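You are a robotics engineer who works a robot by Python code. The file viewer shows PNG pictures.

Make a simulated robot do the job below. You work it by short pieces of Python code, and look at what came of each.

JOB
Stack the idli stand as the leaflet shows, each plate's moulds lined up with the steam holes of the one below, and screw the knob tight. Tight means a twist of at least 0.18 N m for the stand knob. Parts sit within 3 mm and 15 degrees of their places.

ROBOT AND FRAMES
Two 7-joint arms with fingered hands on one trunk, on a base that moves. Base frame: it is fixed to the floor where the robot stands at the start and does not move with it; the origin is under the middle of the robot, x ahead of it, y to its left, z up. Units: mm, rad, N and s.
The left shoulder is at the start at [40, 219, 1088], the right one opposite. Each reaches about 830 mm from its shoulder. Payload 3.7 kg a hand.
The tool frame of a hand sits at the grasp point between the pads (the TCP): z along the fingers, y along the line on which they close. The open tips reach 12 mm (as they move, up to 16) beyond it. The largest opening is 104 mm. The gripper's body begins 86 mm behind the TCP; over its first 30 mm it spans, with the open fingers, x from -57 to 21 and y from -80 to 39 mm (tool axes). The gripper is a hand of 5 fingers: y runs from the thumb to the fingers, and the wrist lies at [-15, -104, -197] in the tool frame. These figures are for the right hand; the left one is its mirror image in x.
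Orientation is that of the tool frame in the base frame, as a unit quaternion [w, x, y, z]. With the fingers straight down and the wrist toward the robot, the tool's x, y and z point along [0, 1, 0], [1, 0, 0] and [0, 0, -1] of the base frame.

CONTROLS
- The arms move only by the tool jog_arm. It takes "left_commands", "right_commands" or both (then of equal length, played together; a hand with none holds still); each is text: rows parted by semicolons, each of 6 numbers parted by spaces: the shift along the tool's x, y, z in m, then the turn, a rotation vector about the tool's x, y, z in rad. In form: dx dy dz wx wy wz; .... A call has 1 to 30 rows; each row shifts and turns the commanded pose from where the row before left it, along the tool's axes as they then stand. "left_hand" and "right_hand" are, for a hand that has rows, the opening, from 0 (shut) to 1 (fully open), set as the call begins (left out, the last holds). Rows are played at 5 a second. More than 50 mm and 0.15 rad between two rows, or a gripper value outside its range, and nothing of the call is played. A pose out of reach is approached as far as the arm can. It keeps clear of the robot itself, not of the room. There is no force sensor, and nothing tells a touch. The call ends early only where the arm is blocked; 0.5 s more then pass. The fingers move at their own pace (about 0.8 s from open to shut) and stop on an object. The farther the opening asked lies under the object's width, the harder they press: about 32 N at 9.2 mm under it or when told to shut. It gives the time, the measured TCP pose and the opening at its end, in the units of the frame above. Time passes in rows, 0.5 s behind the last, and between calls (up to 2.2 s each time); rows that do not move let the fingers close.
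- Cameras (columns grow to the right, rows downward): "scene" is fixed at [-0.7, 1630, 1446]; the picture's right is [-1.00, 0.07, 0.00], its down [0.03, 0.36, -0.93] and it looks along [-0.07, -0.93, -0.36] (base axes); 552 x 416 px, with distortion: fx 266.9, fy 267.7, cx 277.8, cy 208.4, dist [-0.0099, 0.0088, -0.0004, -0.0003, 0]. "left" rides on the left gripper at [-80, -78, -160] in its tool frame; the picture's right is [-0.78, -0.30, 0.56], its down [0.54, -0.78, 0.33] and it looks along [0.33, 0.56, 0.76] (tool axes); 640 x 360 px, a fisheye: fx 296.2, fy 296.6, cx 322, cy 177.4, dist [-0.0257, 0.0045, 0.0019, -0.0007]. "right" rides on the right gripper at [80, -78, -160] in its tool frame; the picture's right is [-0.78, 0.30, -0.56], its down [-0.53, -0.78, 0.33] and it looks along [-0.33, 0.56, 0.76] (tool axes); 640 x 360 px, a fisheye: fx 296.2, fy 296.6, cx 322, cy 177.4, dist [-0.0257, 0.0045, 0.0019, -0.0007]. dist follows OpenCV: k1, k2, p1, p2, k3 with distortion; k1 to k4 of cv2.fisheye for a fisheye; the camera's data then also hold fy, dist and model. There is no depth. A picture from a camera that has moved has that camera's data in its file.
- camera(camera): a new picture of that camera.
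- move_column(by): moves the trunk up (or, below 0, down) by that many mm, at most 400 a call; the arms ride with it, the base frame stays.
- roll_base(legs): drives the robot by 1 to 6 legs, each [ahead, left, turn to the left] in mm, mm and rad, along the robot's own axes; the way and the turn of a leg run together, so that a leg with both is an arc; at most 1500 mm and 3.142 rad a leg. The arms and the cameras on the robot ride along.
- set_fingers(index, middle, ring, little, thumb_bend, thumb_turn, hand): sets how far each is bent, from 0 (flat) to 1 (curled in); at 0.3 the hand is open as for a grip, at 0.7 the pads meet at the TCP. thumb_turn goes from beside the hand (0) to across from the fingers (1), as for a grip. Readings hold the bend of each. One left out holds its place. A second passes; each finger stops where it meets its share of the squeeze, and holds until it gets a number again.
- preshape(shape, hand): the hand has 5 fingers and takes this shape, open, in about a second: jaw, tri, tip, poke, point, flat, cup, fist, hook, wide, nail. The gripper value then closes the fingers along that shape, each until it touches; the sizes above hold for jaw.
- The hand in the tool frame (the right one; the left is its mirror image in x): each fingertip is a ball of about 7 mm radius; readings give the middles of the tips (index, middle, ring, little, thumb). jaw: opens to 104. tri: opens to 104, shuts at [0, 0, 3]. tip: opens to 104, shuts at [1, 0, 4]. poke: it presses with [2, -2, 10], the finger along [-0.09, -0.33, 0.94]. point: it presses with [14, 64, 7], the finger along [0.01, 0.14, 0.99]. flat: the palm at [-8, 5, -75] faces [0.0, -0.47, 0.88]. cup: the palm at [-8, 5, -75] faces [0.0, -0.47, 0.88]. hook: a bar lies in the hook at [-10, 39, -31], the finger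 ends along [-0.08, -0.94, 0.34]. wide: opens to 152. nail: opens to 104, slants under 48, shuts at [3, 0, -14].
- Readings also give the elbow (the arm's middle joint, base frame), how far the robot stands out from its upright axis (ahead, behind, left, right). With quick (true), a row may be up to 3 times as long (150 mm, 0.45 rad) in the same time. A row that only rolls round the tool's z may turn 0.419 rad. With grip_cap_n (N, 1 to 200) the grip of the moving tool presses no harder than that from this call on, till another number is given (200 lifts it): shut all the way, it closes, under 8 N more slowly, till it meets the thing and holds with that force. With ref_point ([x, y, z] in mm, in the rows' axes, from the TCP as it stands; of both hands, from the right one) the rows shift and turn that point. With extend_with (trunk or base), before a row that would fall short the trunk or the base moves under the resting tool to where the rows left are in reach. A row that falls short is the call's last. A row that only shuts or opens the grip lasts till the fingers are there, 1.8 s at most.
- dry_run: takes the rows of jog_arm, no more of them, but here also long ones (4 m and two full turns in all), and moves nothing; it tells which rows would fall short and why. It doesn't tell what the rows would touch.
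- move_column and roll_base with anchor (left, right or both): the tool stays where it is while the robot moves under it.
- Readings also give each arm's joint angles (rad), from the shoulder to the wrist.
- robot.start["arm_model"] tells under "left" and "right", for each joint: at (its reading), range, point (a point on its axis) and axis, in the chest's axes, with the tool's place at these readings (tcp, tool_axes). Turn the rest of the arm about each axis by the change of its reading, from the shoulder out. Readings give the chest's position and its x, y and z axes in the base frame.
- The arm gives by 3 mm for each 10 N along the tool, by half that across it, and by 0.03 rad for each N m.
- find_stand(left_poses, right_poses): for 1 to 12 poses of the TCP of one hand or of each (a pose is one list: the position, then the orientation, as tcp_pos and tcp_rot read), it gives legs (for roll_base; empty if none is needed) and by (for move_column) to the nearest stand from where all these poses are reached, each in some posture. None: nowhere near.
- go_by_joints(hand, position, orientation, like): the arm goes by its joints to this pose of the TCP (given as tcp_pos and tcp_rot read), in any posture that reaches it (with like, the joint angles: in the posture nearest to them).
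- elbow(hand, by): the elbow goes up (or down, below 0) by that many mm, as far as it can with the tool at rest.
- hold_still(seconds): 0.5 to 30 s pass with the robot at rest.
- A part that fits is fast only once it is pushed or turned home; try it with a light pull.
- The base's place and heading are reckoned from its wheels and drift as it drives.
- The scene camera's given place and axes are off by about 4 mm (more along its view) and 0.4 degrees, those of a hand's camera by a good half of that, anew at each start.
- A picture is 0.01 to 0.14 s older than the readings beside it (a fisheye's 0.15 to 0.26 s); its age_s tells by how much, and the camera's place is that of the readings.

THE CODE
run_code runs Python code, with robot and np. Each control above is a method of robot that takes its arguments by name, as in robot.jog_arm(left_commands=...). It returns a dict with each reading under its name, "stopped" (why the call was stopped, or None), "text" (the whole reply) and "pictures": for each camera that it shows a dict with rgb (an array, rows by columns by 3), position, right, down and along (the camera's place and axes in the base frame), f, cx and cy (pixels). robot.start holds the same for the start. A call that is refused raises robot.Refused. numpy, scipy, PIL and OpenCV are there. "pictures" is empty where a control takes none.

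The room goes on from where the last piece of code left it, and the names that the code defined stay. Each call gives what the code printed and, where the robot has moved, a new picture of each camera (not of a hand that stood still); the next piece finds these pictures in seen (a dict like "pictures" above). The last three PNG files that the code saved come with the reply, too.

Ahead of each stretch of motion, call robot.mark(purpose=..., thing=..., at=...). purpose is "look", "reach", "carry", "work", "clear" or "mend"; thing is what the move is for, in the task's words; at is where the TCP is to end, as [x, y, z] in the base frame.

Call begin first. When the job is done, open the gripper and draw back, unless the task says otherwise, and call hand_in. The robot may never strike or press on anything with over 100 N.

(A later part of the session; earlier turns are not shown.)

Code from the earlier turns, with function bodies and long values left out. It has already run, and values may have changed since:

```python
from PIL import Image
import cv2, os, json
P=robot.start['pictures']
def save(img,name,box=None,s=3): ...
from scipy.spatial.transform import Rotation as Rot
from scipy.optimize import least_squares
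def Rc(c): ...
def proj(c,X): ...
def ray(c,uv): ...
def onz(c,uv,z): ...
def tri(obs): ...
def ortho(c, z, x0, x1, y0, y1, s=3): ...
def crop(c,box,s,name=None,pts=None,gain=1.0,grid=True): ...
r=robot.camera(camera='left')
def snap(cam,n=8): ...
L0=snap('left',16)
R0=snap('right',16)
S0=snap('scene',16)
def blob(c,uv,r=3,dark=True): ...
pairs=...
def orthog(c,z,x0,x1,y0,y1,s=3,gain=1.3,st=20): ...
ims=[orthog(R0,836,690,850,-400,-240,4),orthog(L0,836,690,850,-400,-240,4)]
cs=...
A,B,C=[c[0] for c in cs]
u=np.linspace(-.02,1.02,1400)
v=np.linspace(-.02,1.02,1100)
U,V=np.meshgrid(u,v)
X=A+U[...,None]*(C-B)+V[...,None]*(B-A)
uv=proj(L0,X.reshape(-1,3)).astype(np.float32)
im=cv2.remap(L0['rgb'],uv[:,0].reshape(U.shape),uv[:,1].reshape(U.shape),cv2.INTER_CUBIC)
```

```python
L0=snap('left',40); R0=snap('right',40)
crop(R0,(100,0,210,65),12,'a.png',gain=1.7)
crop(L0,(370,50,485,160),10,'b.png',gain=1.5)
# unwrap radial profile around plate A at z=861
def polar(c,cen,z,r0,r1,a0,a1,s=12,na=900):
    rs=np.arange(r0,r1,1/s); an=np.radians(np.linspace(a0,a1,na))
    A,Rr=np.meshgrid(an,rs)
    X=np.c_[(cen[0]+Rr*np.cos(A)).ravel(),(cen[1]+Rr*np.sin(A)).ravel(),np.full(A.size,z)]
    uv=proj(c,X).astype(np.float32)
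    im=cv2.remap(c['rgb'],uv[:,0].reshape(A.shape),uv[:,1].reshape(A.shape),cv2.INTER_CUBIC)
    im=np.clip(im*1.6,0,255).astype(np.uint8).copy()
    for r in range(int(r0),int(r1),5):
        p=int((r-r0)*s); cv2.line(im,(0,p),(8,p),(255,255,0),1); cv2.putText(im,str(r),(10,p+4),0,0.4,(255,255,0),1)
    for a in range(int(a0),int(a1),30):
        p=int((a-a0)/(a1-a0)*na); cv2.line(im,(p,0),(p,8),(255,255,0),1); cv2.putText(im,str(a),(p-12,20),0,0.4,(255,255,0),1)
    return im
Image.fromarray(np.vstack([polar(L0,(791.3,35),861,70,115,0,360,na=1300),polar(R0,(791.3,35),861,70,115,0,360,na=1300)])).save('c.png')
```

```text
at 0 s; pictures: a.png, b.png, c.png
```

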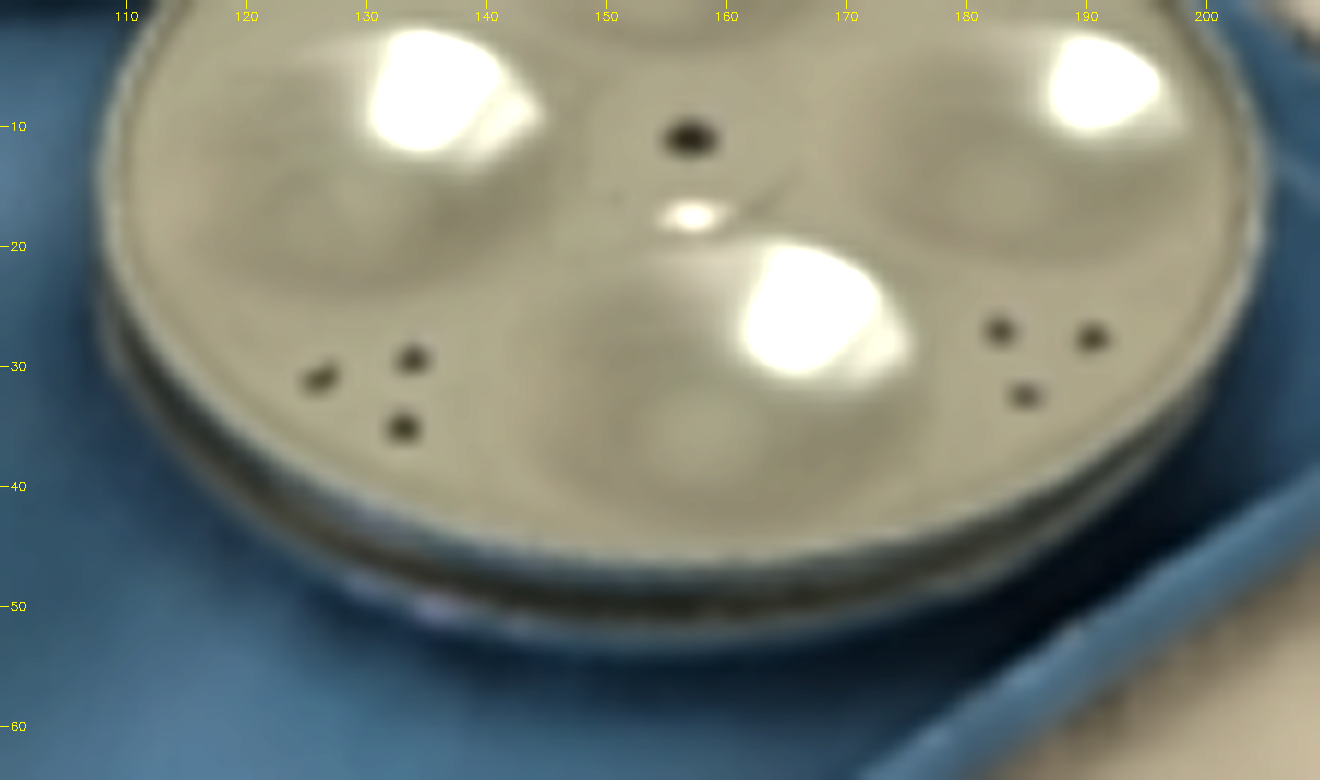

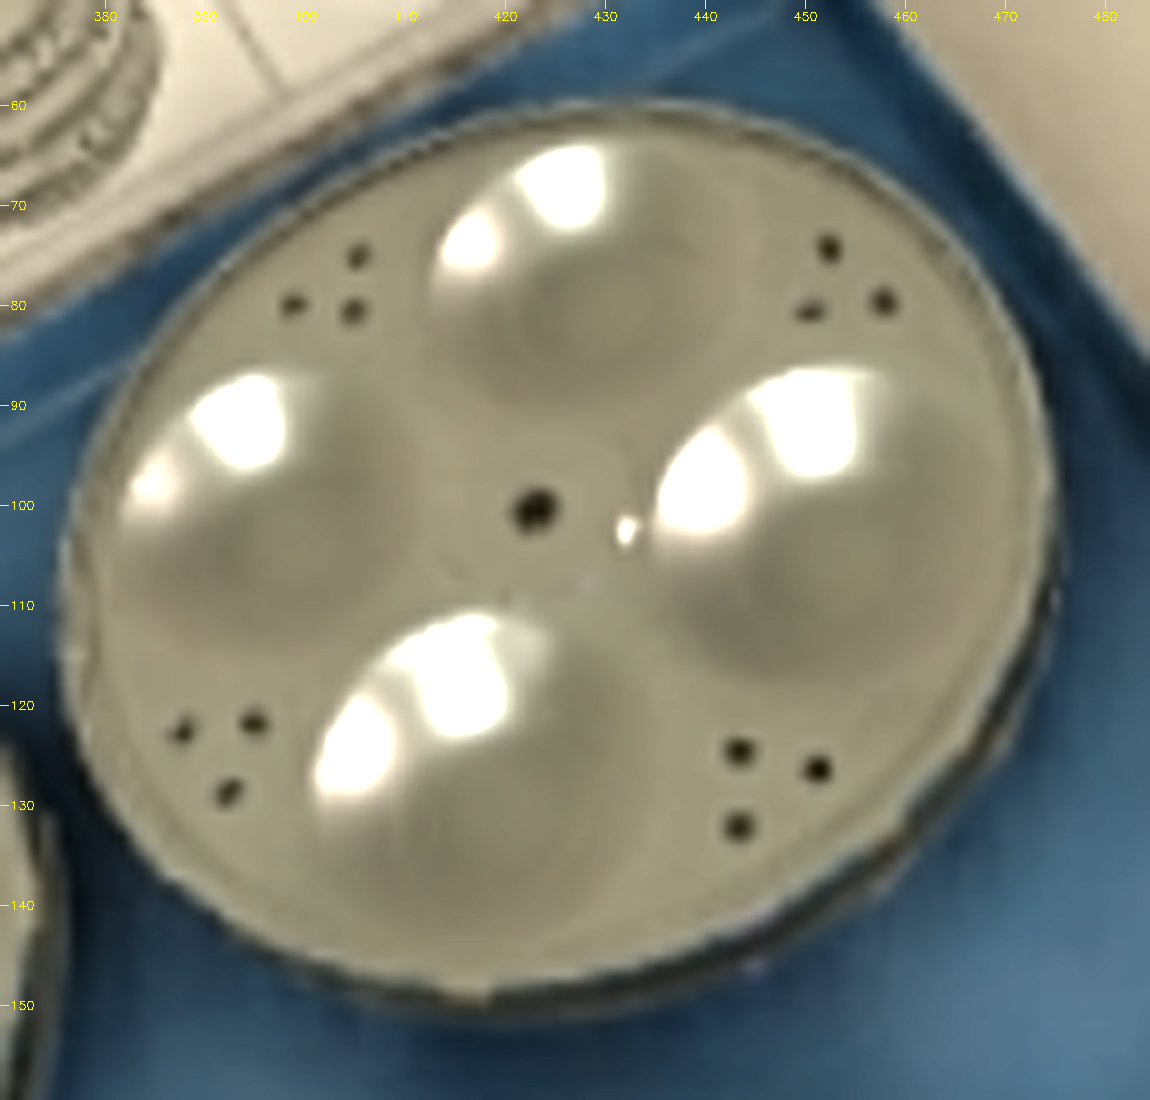

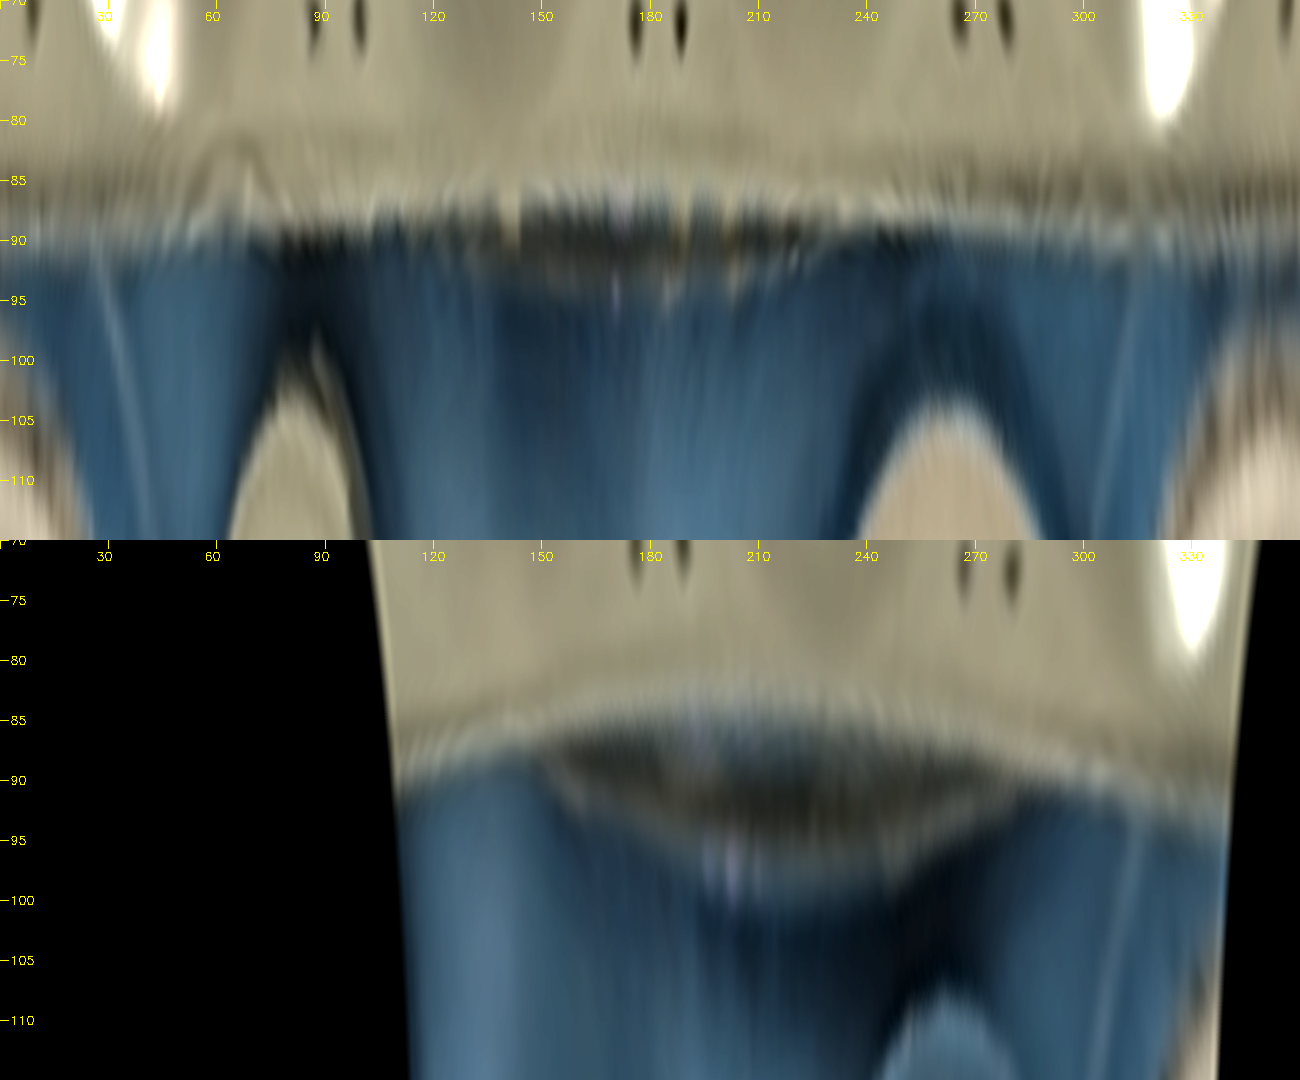

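```python
S0=snap('scene',30)
crop(S0,(100,100,340,350),5,'a.png',gain=1.8)
crop(R0,(340,0,560,200),6,'b.png',gain=1.3)
crop(R0,(0,90,460,360),3,'c.png',gain=1.6)
```

```text
at 0 s; pictures: a.png, b.png, c.png
```

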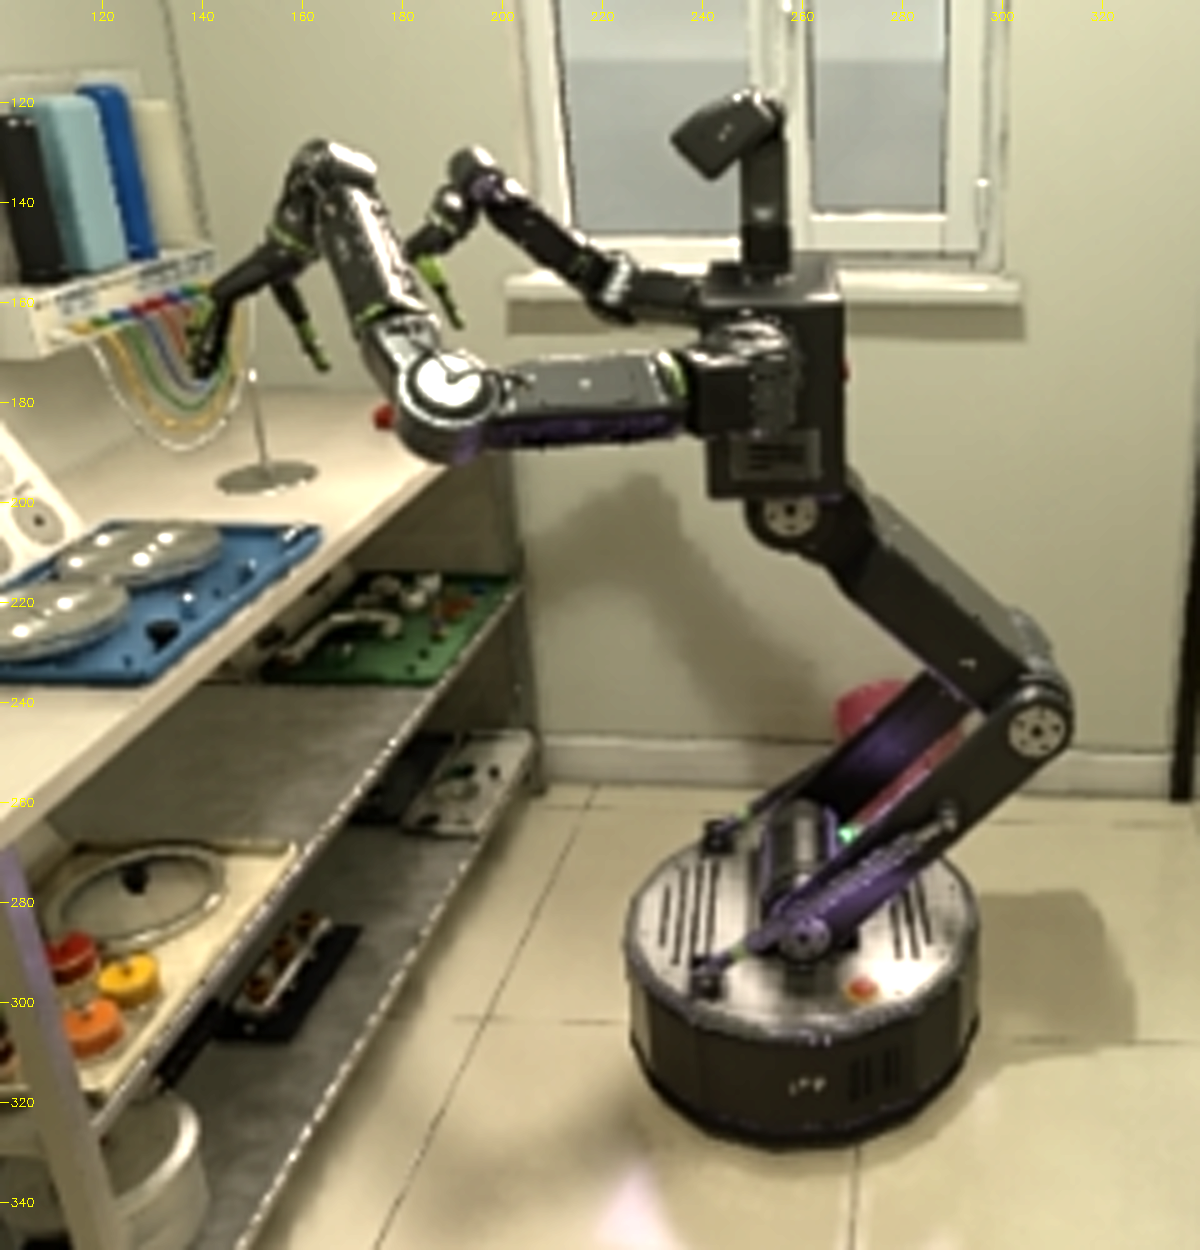

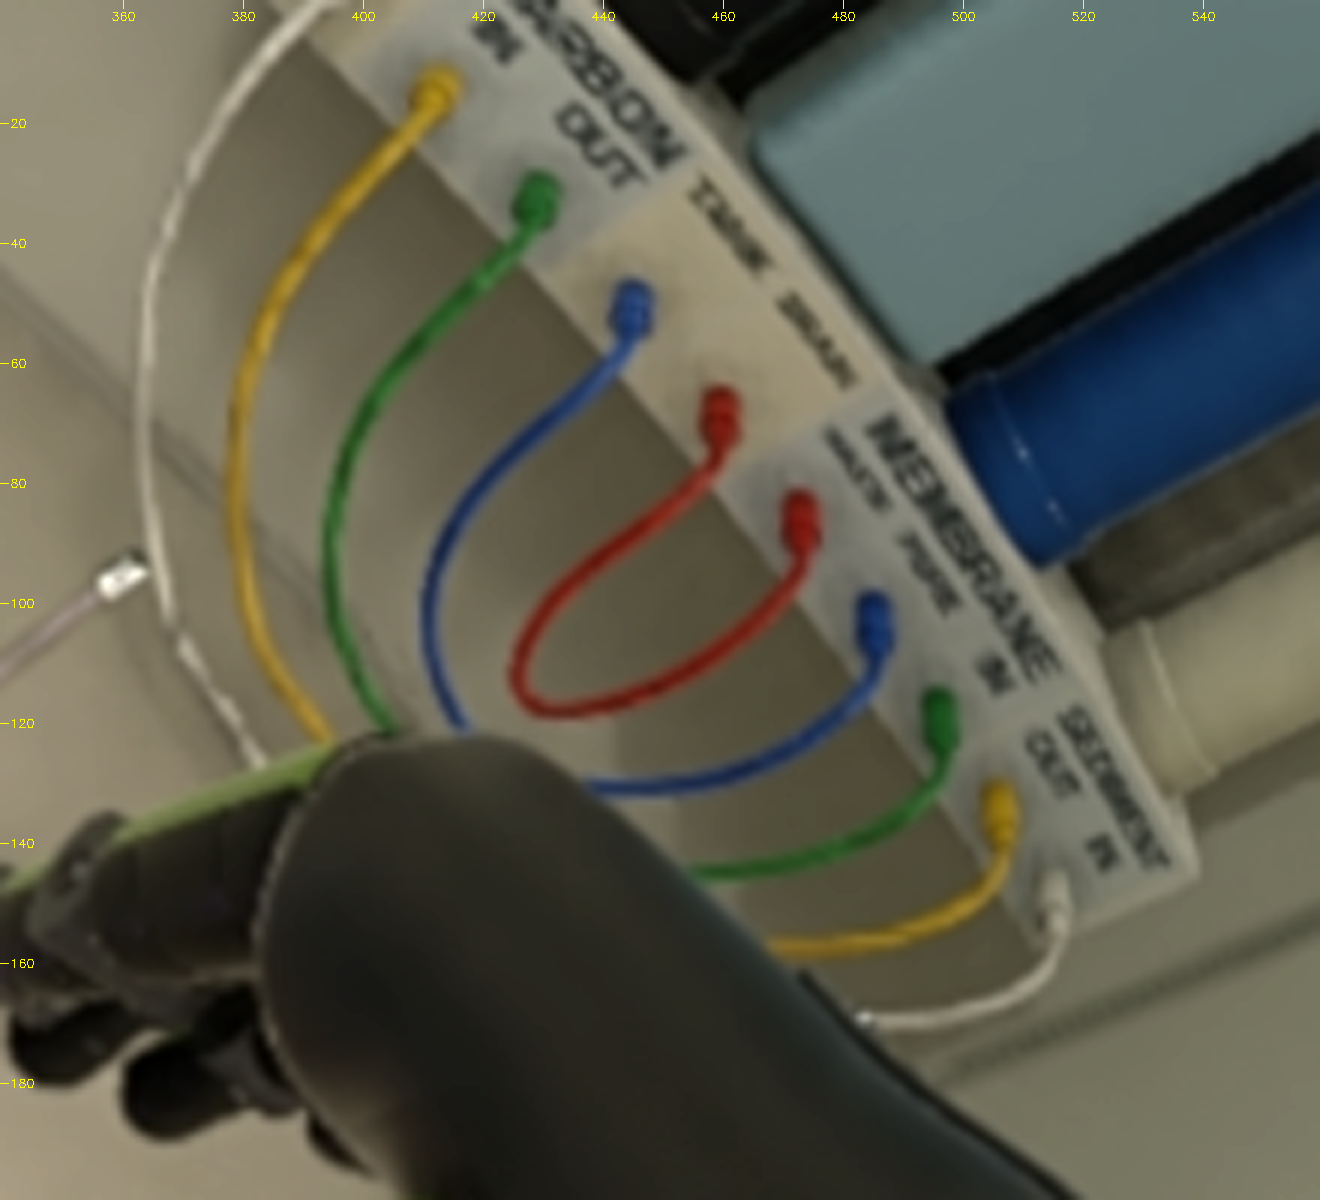

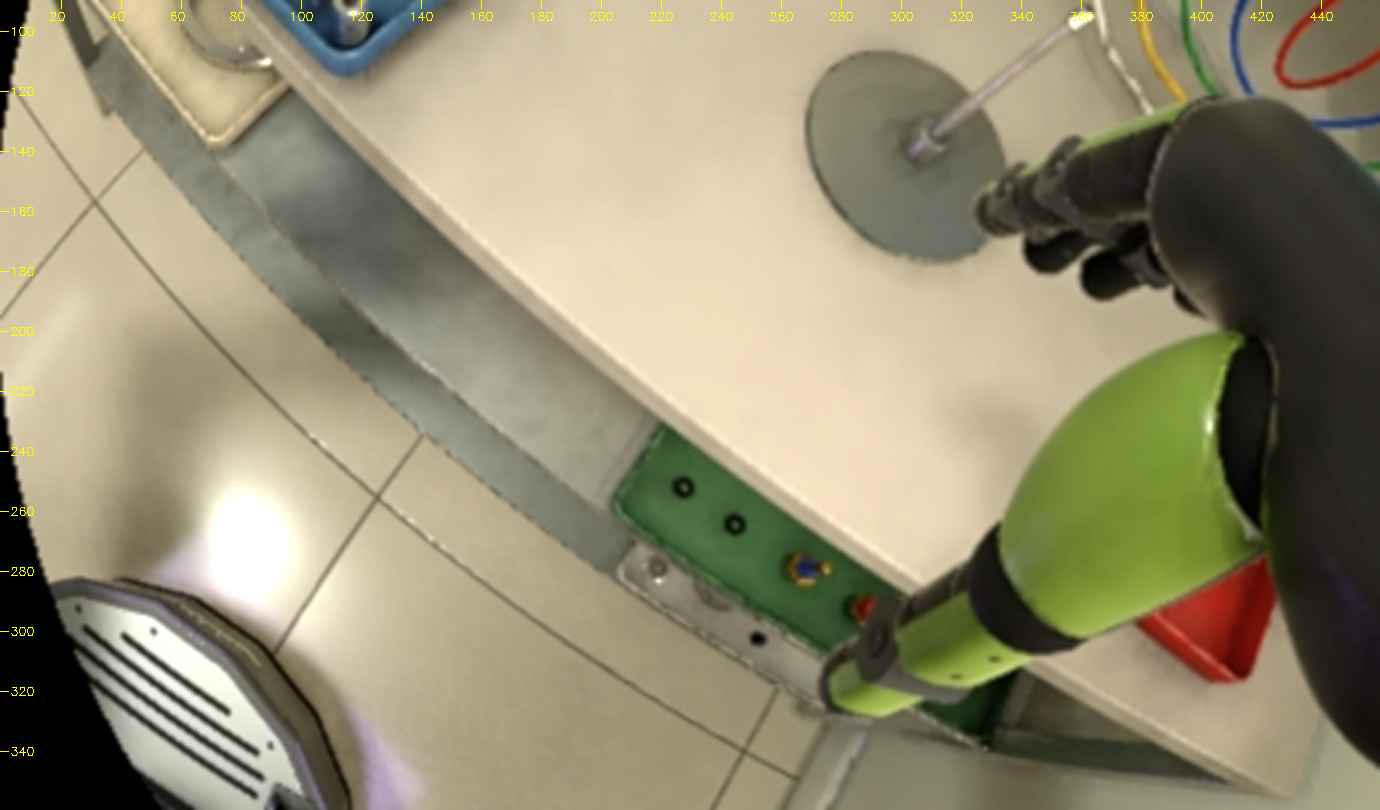

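```python
print('base front',onz(S0,[(225,289),(295.5,288)],260), onz(S0,[(260,329)],20))
print('base R',onz(R0,[(60,283),(90,305),(110,335)],250))
print('table edge',onz(R0,[(100,117),(220,230),(300,282),(420,350)],832))
print('yellow port',tri([(R0,(412,15)),(S0,(114,165))]),'red',tri([(R0,(459.5,69)),(S0,(128,161))]))
print('white low',tri([(R0,(370,108)),(S0,(136,189))]))
print('tray corner top',tri([(R0,(113,108.5)),(L0,(526.5,160))]),tri([(R0,(230.5,24)),(L0,(449,42.5))]))
print('shelf edge', tri([(R0,(73,139)),(L0,(451.5,249))]),tri([(R0,(203.5,258)),(L0,(599,170))]))
AM=robot.start['arm_model']
def fk(side,q):
    m=AM[side]; R=np.eye(3); t=np.zeros(3); pts=[]
    for i in range(7):
        p=np.array(m['point'][i]); a=np.array(m['axis'][i]); a=a/np.linalg.norm(a)
        pts.append(R@p+t)
        Ri=Rot.from_rotvec(a*(q[i]-m['at'][i])).as_matrix()
        t=R@(p-Ri@p)+t; R=R@Ri
    return R@np.array(m['tcp'])+t, R@np.array(m['tool_axes']).T, np.array(pts)
def q2R(q): return Rot.from_quat([q[1],q[2],q[3],q[0]]).as_matrix()
def R2q(R):
    q=Rot.from_matrix(R).as_quat(); return [q[3],q[0],q[1],q[2]]
st=robot.start
for s in ('left','right'):
    p,R,pts=fk(s,st[s+'_joint angles']); C=np.array(st['chest axes']).T
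    print(C@p+st['chest position'],st[s+'_tcp_pos']); Rt=q2R(st[s+'_tcp_rot'])
    print(((pts-p)@R))
    c=P[s]; print('cam in tool',Rt.T@(c['position']-st[s+'_tcp_pos']), Rc(c)@Rt)
```

```text
base front [[ 249.81   89.43  260.  ]
 [-237.97  115.1   260.  ]] [[ 15.71 224.97  20.  ]]
base R [[ 289.75   40.2   250.  ]
 [ 287.96  -76.58  250.  ]
 [ 237.28 -169.8   250.  ]]
table edge [[ 594.15  -27.08  832.  ]
 [ 557.48 -260.67  832.  ]
 [ 545.96 -398.81  832.  ]
 [ 509.78 -707.41  832.  ]]
yellow port (array([1023.95, -337.54, 1042.66]), [[0.8, -0.7], [0.2, 0.3]]) red (array([ 988.24, -477.48, 1045.31]), [[0.0, -0.1], [0.0, 0.0]])
white low (array([ 943.02, -414.75,  842.78]), [[-0.6, 0.7], [-0.2, -0.2]])
tray corner top (array([610.09, -41.84, 849.47]), [[0.6, -0.7], [0.4, 0.8]]) (array([874.35, -79.79, 856.02]), [[-0.6, 0.4], [-0.2, -0.7]])
shelf edge (array([629.57, 148.66, 499.2 ]), [[-0.5, 0.4], [-0.1, -0.7]]) (array([ 569.25, -301.17,  513.42]), [[0.1, -0.1], [0.1, 0.1]])
[ 562.45  163.1  1105.26] [565.9, 161.6, 1103.6]
[[ -11.49 -522.68   17.67]
 [  57.01 -522.63   17.71]
 [ 100.89 -438.12   16.14]
 [ 190.13 -234.54   -0.89]
 [ 140.83 -181.18  -63.38]
 [  15.03 -104.45 -197.21]
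 [  14.96  -71.37 -153.32]]
cam in tool [ -81.41  -78.34 -157.67] [[-0.78 -0.3   0.56]
 [ 0.53 -0.78  0.33]
 [ 0.33  0.56  0.76]]
[ 520.26 -284.05 1055.54] [522.6, -285.9, 1053.7]
[[ 134.29 -480.37  -31.8 ]
 [  65.79 -480.4   -31.75]
 [  -7.23 -420.27  -20.82]
 [-168.98 -267.37   -7.86]
 [-128.84 -205.13  -68.56]
 [ -15.06 -104.42 -197.26]
 [ -15.05  -71.37 -153.34]]
cam in tool [  81.3   -78.56 -161.68] [[-0.78  0.3  -0.56]
 [-0.53 -0.78  0.34]
 [-0.33  0.56  0.76]]
at 0 s; pictures: none, as the robot has not moved
```

```python
RD=np.array([[0,1,0],[1,0,0],[0,0,-1.]]).T
def Rz(d): return Rot.from_euler('z',d,degrees=True).as_matrix()
def Ry(d): return Rot.from_euler('y',d,degrees=True).as_matrix()
def Rx(d): return Rot.from_euler('x',d,degrees=True).as_matrix()
SG={'right':1,'left':-1}
def hR(side,yaw,roll,pitch=0): return Rz(yaw)@RD@Ry(SG[side]*roll)@Rx(pitch)
def ik(side,p,R,q0,w=0.02):
    rg=np.array(AM[side]['range']); mid=rg.mean(1); half=(rg[:,1]-rg[:,0])/2
    def f(q):
        pp,RR,pts=fk(side,q)
        return np.r_[(pp-p)/10,Rot.from_matrix(RR@R.T).as_rotvec()*20,w*5*((q-mid)/half)**3]
    s=least_squares(f,np.clip(q0,rg[:,0]+1e-3,rg[:,1]-1e-3),bounds=(rg[:,0],rg[:,1]),max_nfev=60)
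    pp,RR,pts=fk(side,s.x)
    return s.x,np.linalg.norm(pp-p),np.degrees(np.linalg.norm(Rot.from_matrix(RR@R.T).as_rotvec())),np.min(np.minimum(s.x-rg[:,0],rg[:,1]-s.x)),pts
def plate_pose(side,c,yaw,roll=20):
    R=hR(side,yaw,roll); return np.array(c)+Rz(yaw)@np.array([0,-SG[side]*77,0]),R
def keyposes(ya,yb):
    K=[]
    for s in ('left','right'):
        K+=[(s,'B',*plate_pose(s,(820,223,851),-2)),(s,'Bup',*plate_pose(s,(820,223,930),-2)),(s,'A',*plate_pose(s,(791,35,851),-6))]
        for y in (ya,yb):
            for z in (855,1020): K.append((s,f'S{y}/{z}',*plate_pose(s,(767,-315,z),y)))
    K+=[('left','s1',np.array([628,-30,856.]),hR('left',-8,30)),('left','s4',np.array([678,186,856.]),hR('left',-8,30)),('left','kn',np.array([668,266,860.]),hR('left',0,0)),
        ('left','sS',np.array([767,-315,1010.]),hR('left',-30,30)),('left','sS0',np.array([767,-315,875.]),hR('left',-30,30))]
    return K
def evalstand(bx,by,hd,cz,K,verbose=False):
    Rb=Rz(hd); o=np.array([bx,by,cz]); worst=9; out=[]
    for s,n,p,R in K:
        q,e,a,m,pts=ik(s,Rb.T@(p-o),Rb.T@R,np.array(st[s+'_joint angles']))
        out.append((s[0]+n,round(e),round(m,2),round(q[3],2)))
        if verbose: print(s,n,q,round(e,1),round(a,1),round(m,2),'elbow',Rb@pts[3]+o)
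    return out
import time; t=time.time()
K=keyposes(-5,-38)
for b in [(230,-45,-7,1200),(250,-80,-7,1150),(250,-10,-7,1200)]:
    print(b,evalstand(*b,K))
print(time.time()-t)
evalstand(240,-60,-7,1200,K,True);
```

```text
(230, -45, -7, 1200) [('lB', 0, np.float64(1.14), np.float64(1.31)), ('lBup', 0, np.float64(1.03), np.float64(1.43)), ('lA', 0, np.float64(0.87), np.float64(1.64)), ('lS-5/855', 0, np.float64(0.43), np.float64(1.22)), ('lS-5/1020', 0, np.float64(0.49), np.float64(1.38)), ('lS-38/855', 0, np.float64(0.28), np.float64(0.61)), ('lS-38/1020', 0, np.float64(0.38), np.float64(0.87)), ('rB', 5, np.float64(0.0), np.float64(0.62)), ('rBup', 0, np.float64(0.02), np.float64(0.74)), ('rA', 0, np.float64(0.39), np.float64(1.43)), ('rS-5/855', 0, np.float64(0.39), np.float64(1.45)), ('rS-5/1020', 0, np.float64(0.46), np.float64(1.6)), ('rS-38/855', 0, np.float64(0.23), np.float64(1.85)), ('rS-38/1020', 0, np.float64(0.51), np.float64(2.0)), ('ls1', 0, np.float64(0.32), np.float64(2.19)), ('ls4', 0, np.float64(0.56), np.float64(1.95)), ('lkn', 0, np.float64(0.36), np.float64(2.15)), ('lsS', 0, np.float64(0.35), np.float64(1.02)), ('lsS0', 0, np.float64(0.28), np.float64(0.83))]
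(250, -80, -7, 1150) [('lB', 0, np.float64(1.07), np.float64(1.4)), ('lBup', 0, np.float64(0.94), np.float64(1.47)), ('lA', 0, np.float64(0.72), np.float64(1.79)), ('lS-5/855', 0, np.float64(0.58), np.float64(1.5)), ('lS-5/1020', 0, np.float64(0.61), np.float64(1.56)), ('lS-38/855', 0, np.float64(0.51), np.float64(1.05)), ('lS-38/1020', 0, np.float64(0.54), np.float64(1.12)), ('rB', 10, np.float64(0.0), np.float64(0.78)), ('rBup', 6, np.float64(0.0), np.float64(0.83)), ('rA', 0, np.float64(0.46), np.float64(1.53)), ('rS-5/855', 0, np.float64(0.58), np.float64(1.68)), ('rS-5/1020', 0, np.float64(0.62), np.float64(1.74)), ('rS-38/855', 0, np.float64(0.29), np.float64(2.04)), ('rS-38/1020', 0, np.float64(0.41), np.float64(2.1)), ('ls1', 0, np.float64(0.13), np.float64(2.38)), ('ls4', 0, np.float64(0.47), np.float64(2.04)), ('lkn', 0, np.float64(0.28), np.float64(2.23)), ('lsS', 0, np.float64(0.49), np.float64(1.27)), ('lsS0', 0, np.float64(0.47), np.float64(1.2))]
(250, -10, -7, 1200) [('lB', 0, np.float64(1.03), np.float64(1.48)), ('lBup', 0, np.float64(0.92), np.float64(1.6)), ('lA', 0, np.float64(0.78), np.float64(1.74)), ('lS-5/855', 0, np.float64(0.34), np.float64(1.17)), ('lS-5/1020', 0, np.float64(0.39), np.float64(1.33)), ('lS-38/855', 0, np.float64(0.2), np.float64(0.58)), ('lS-38/1020', 0, np.float64(0.31), np.float64(0.85)), ('rB', 0, np.float64(0.15), np.float64(0.91)), ('rBup', 0, np.float64(0.2), np.float64(1.05)), ('rA', 0, np.float64(0.33), np.float64(1.57)), ('rS-5/855', 0, np.float64(0.23), np.float64(1.46)), ('rS-5/1020', 0, np.float64(0.34), np.float64(1.61)), ('rS-38/855', 0, np.float64(0.25), np.float64(1.88)), ('rS-38/1020', 0, np.float64(0.49), np.float64(2.03)), ('ls1', 0, np.float64(0.3), np.float64(2.21)), ('ls4', 0, np.float64(0.45), np.float64(2.07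)), ('lkn', 0, np.float64(0.26), np.float64(2.26)), ('lsS', 0, np.float64(0.26), np.float64(0.97)), ('lsS0', 0, np.float64(0.19), np.float64(0.76))]
12.389103889465332
left B [ 0.44  1.   -0.4   1.32  1.34 -0.88  0.09] 0.0 0.0 1.13 elbow [ 428.61  402.54 1047.13]
left Bup [ 0.59  1.14 -0.5   1.44  1.41 -0.96  0.22] 0.0 0.0 1.05 elbow [ 430.82  424.89 1093.98]
left A [ 0.68  0.93 -0.9   1.68  0.92 -0.82  0.79] 0.0 0.0 0.83 elbow [ 470.16  380.12 1051.86]
left S-5/855 [ 1.03  0.09 -1.34  1.32  0.46 -1.09  1.45] 0.0 0.0 0.49 elbow [ 577.77  128.25 1041.13]
left S-5/1020 [ 1.49  0.14 -1.47  1.47  0.89 -1.23  1.56] 0.0 0.0 0.54 elbow [ 620.73  139.31 1178.7 ]
left S-38/855 [ 1.15 -0.02 -1.3   0.79  1.26 -0.76  0.28] 0.0 0.0 0.38 elbow [ 589.84   92.02 1076.02]
left S-38/1020 [ 1.44  0.06 -1.31  1.01  1.37 -0.99  0.48] 0.0 0.0 0.46 elbow [ 617.28  114.29 1164.37]
right B [ 1.17 -0.4  -1.57  0.67 -2.46  0.79 -1.74] 8.8 1.9 0.0 elbow [ 527.86 -171.98 1090.44]
right Bup [ 1.35 -0.4  -1.57  0.75 -2.28  0.93 -1.76] 1.1 0.3 0.0 elbow [ 543.46 -173.86 1139.98]
right A [ 1.3   0.21 -1.77  1.45 -2.5   0.9  -1.41] 0.0 0.0 0.37 elbow [ 545.37 -363.61 1115.06]
right S-5/855 [ 0.92  0.98 -1.18  1.53 -1.95  0.68 -2.53] 0.0 0.0 0.47 elbow [ 375.27 -552.74 1092.  ]
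right S-5/1020 [ 1.41  1.1  -1.36  1.67 -1.72  0.93 -2.46] 0.0 0.0 0.54 elbow [ 377.16 -572.17 1179.75]
right S-38/855 [ 0.99  1.03 -1.4   1.9  -2.67  1.04 -1.32] 0.0 0.0 0.2 elbow [ 369.63 -560.01 1104.82]
right S-38/1020 [ 1.52  1.12 -1.52  2.06 -2.23  1.25 -1.44] 0.0 0.0 0.46 elbow [ 371.88 -575.11 1195.  ]
left s1 [ 0.37  0.83 -0.92  2.24  0.38 -1.    1.35] 0.0 0.0 0.28 elbow [423.99 363.39 994.09]
left s4 [ 0.27  1.43 -0.81  1.96  1.34 -0.34  0.61] 0.0 0.0 0.55 elbow [ 371.2   459.54 1146.39]
left kn [ 0.28  1.51 -0.79  2.16  0.58 -0.82  1.17] 0.0 0.0 0.35 elbow [ 365.12  464.24 1171.97]
left sS [ 1.39  0.01 -1.36  1.14  1.22 -0.88  0.9 ] 0.0 0.0 0.42 elbow [ 612.81  100.63 1147.29]
left sS0 [ 1.13 -0.04 -1.37  0.97  1.09 -0.69  0.76] 0.0 0.0 0.36 elbow [ 585.53   86.07 1069.45]
at 0 s; pictures: none, as the robot has not moved
```

```python
robot.mark(purpose='reach',thing='idli plate',at=[791,112,862])
def show(r,keys=('tcp_pos','tcp_rot','grip_width','bend','fingertips','joint angles','elbow')):
    print('stopped',r['stopped'],'clock',r.get('clock'))
    for s in ('left','right'):
        for k in keys:
            if s+'_'+k in r: print(' ',s,k,r[s+'_'+k])
    print('  base',r.get('robot x, y, heading'),'chest',r.get('chest position'))
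r=robot.preshape(shape='tip',hand='left')
r=robot.preshape(shape='tip',hand='right')
r=robot.move_column(by=110)
r=robot.roll_base(legs=[[252,32,-0.12]])
show(r); print(r['text']); last=r
```

```text
stopped None clock 6.4
  left tcp_pos [835.9, 110.7, 1213.3]
  left tcp_rot [-0.003, 0.747, 0.665, -0.001]
  left grip_width 103.9
  left bend [0.3, 0.93, 0.95, 0.96, 0.3, 0.97]
  left fingertips [[0.2, 58.1, 2.0], [8.8, -3.7, -46.4], [24.8, -7.0, -54.9], [35.9, -8.1, -61.8], [0.7, -59.8, 2.0]]
  left joint angles [1.59, 0.478, -0.84, 1.511, 0.967, -1.887, 0.728]
  left elbow [622.1, 328.4, 1217.1]
  right tcp_pos [742.1, -328.8, 1163.9]
  right tcp_rot [-0.002, 0.747, 0.664, 0.0]
  right grip_width 104.0
  right bend [0.3, 0.93, 0.95, 0.96, 0.3, 0.97]
  right fingertips [[0.5, 58.3, 2.3], [-8.7, -4.2, -47.0], [-25.5, -6.9, -54.5], [-36.1, -8.2, -61.1], [-0.5, -60.5, 2.4]]
  right joint angles [1.395, 0.874, -0.737, 1.768, -2.033, 1.785, -2.515]
  right elbow [451.9, -464.3, 1174.3]
  base [253.8, 15.7, -0.123] chest [261.0, 17.2, 1197.8]
clock: 6.4
left_tcp_pos: [835.9, 110.7, 1213.3]
left_tcp_rot: [-0.003, 0.747, 0.665, -0.001]
left_grip_width: 103.9
left_shape: tip
left_bend: [0.3, 0.93, 0.95, 0.96, 0.3, 0.97]
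left_fingertips: [[0.2, 58.1, 2.0], [8.8, -3.7, -46.4], [24.8, -7.0, -54.9], [35.9, -8.1, -61.8], [0.7, -59.8, 2.0]]
left_joint angles: [1.59, 0.478, -0.84, 1.511, 0.967, -1.887, 0.728]
left_elbow: [622.1, 328.4, 1217.1]
right_tcp_pos: [742.1, -328.8, 1163.9]
right_tcp_rot: [-0.002, 0.747, 0.664, 0.0]
right_grip_width: 104.0
right_shape: tip
right_bend: [0.3, 0.93, 0.95, 0.96, 0.3, 0.97]
right_fingertips: [[0.5, 58.3, 2.3], [-8.7, -4.2, -47.0], [-25.5, -6.9, -54.5], [-36.1, -8.2, -61.1], [-0.5, -60.5, 2.4]]
right_joint angles: [1.395, 0.874, -0.737, 1.768, -2.033, 1.785, -2.515]
right_elbow: [451.9, -464.3, 1174.3]
trunk travel left (down, up): [-434.0, 37.0]
robot x, y, heading: [253.8, 15.7, -0.123]
stands out: [633.0, 318.0, 431.0, 534.0]
chest position: [261.0, 17.2, 1197.8]
chest axes: [[0.993, -0.1181, -0.0034], [0.1181, 0.993, 0.0006], [0.0033, -0.001, 1.0]]
at 6 s; pictures: scene, right, left
```

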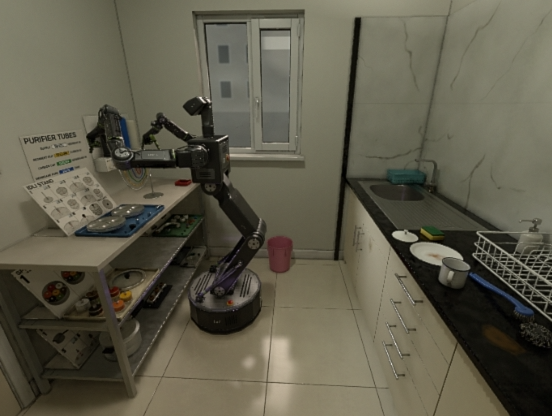

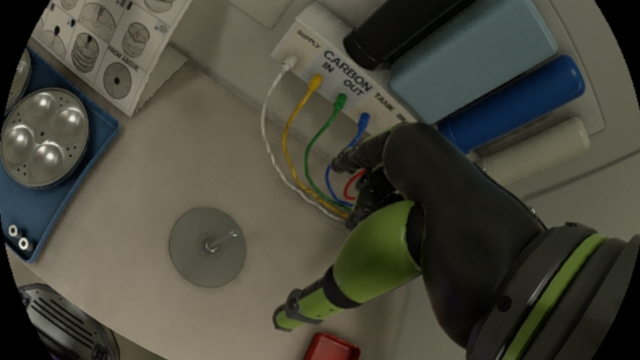

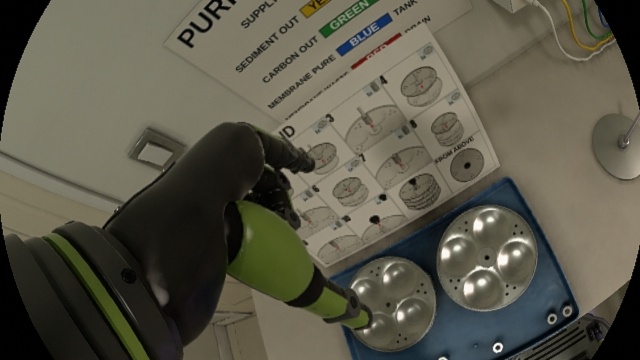

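```python
L1=snap('left',24); R1=snap('right',24)
VIEWS=[]
def addview(side,c,r,tag):
    c['side']=side; c['tcp']=np.array(r[side+'_tcp_pos']); c['Rt']=q2R(r[side+'_tcp_rot']); c['tag']=tag; VIEWS.append(c)
    print(tag,side,'cam in tool',c['Rt'].T@(c['position']-c['tcp']),np.degrees(Rot.from_matrix(Rc(c)@c['Rt']).as_rotvec()))
addview('left',L0,st,'0'); addview('right',R0,st,'0'); addview('left',L1,last,'1'); addview('right',R1,last,'1')
A,B,C=np.array([1131,307,1078.]),np.array([968,325,832.]),np.array([915,-85,832.])
u=np.linspace(-.02,1.04,1400); v=np.linspace(-.05,1.02,1100)
U,V=np.meshgrid(u,v); X=A+U[...,None]*(C-B)+V[...,None]*(B-A)
uv=proj(L1,X.reshape(-1,3)).astype(np.float32)
im=cv2.remap(L1['rgb'],uv[:,0].reshape(U.shape),uv[:,1].reshape(U.shape),cv2.INTER_CUBIC)
Image.fromarray(np.clip(im*1.4,0,255).astype(np.uint8)).save('a.png')
Image.fromarray(orthog(L1,861.5,580,940,-90,400,3)).save('b.png')
crop(R1,(155,195,265,300),10,'c.png',gain=1.5,pts=proj(R1,[[768,-316,852.8],[768,-316,985]]));
```

```text
0 left cam in tool [ -81.41  -78.34 -157.67] [ 38.59  38.49 143.64]
0 right cam in tool [  81.3   -78.56 -161.68] [  38.54  -38.74 -143.59]
1 left cam in tool [ -80.43  -77.69 -159.55] [ 38.39  38.68 143.62]
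1 right cam in tool [  81.95  -79.28 -160.75] [  38.77  -38.61 -143.6 ]
at 6 s; pictures: a.png, b.png, c.png
```

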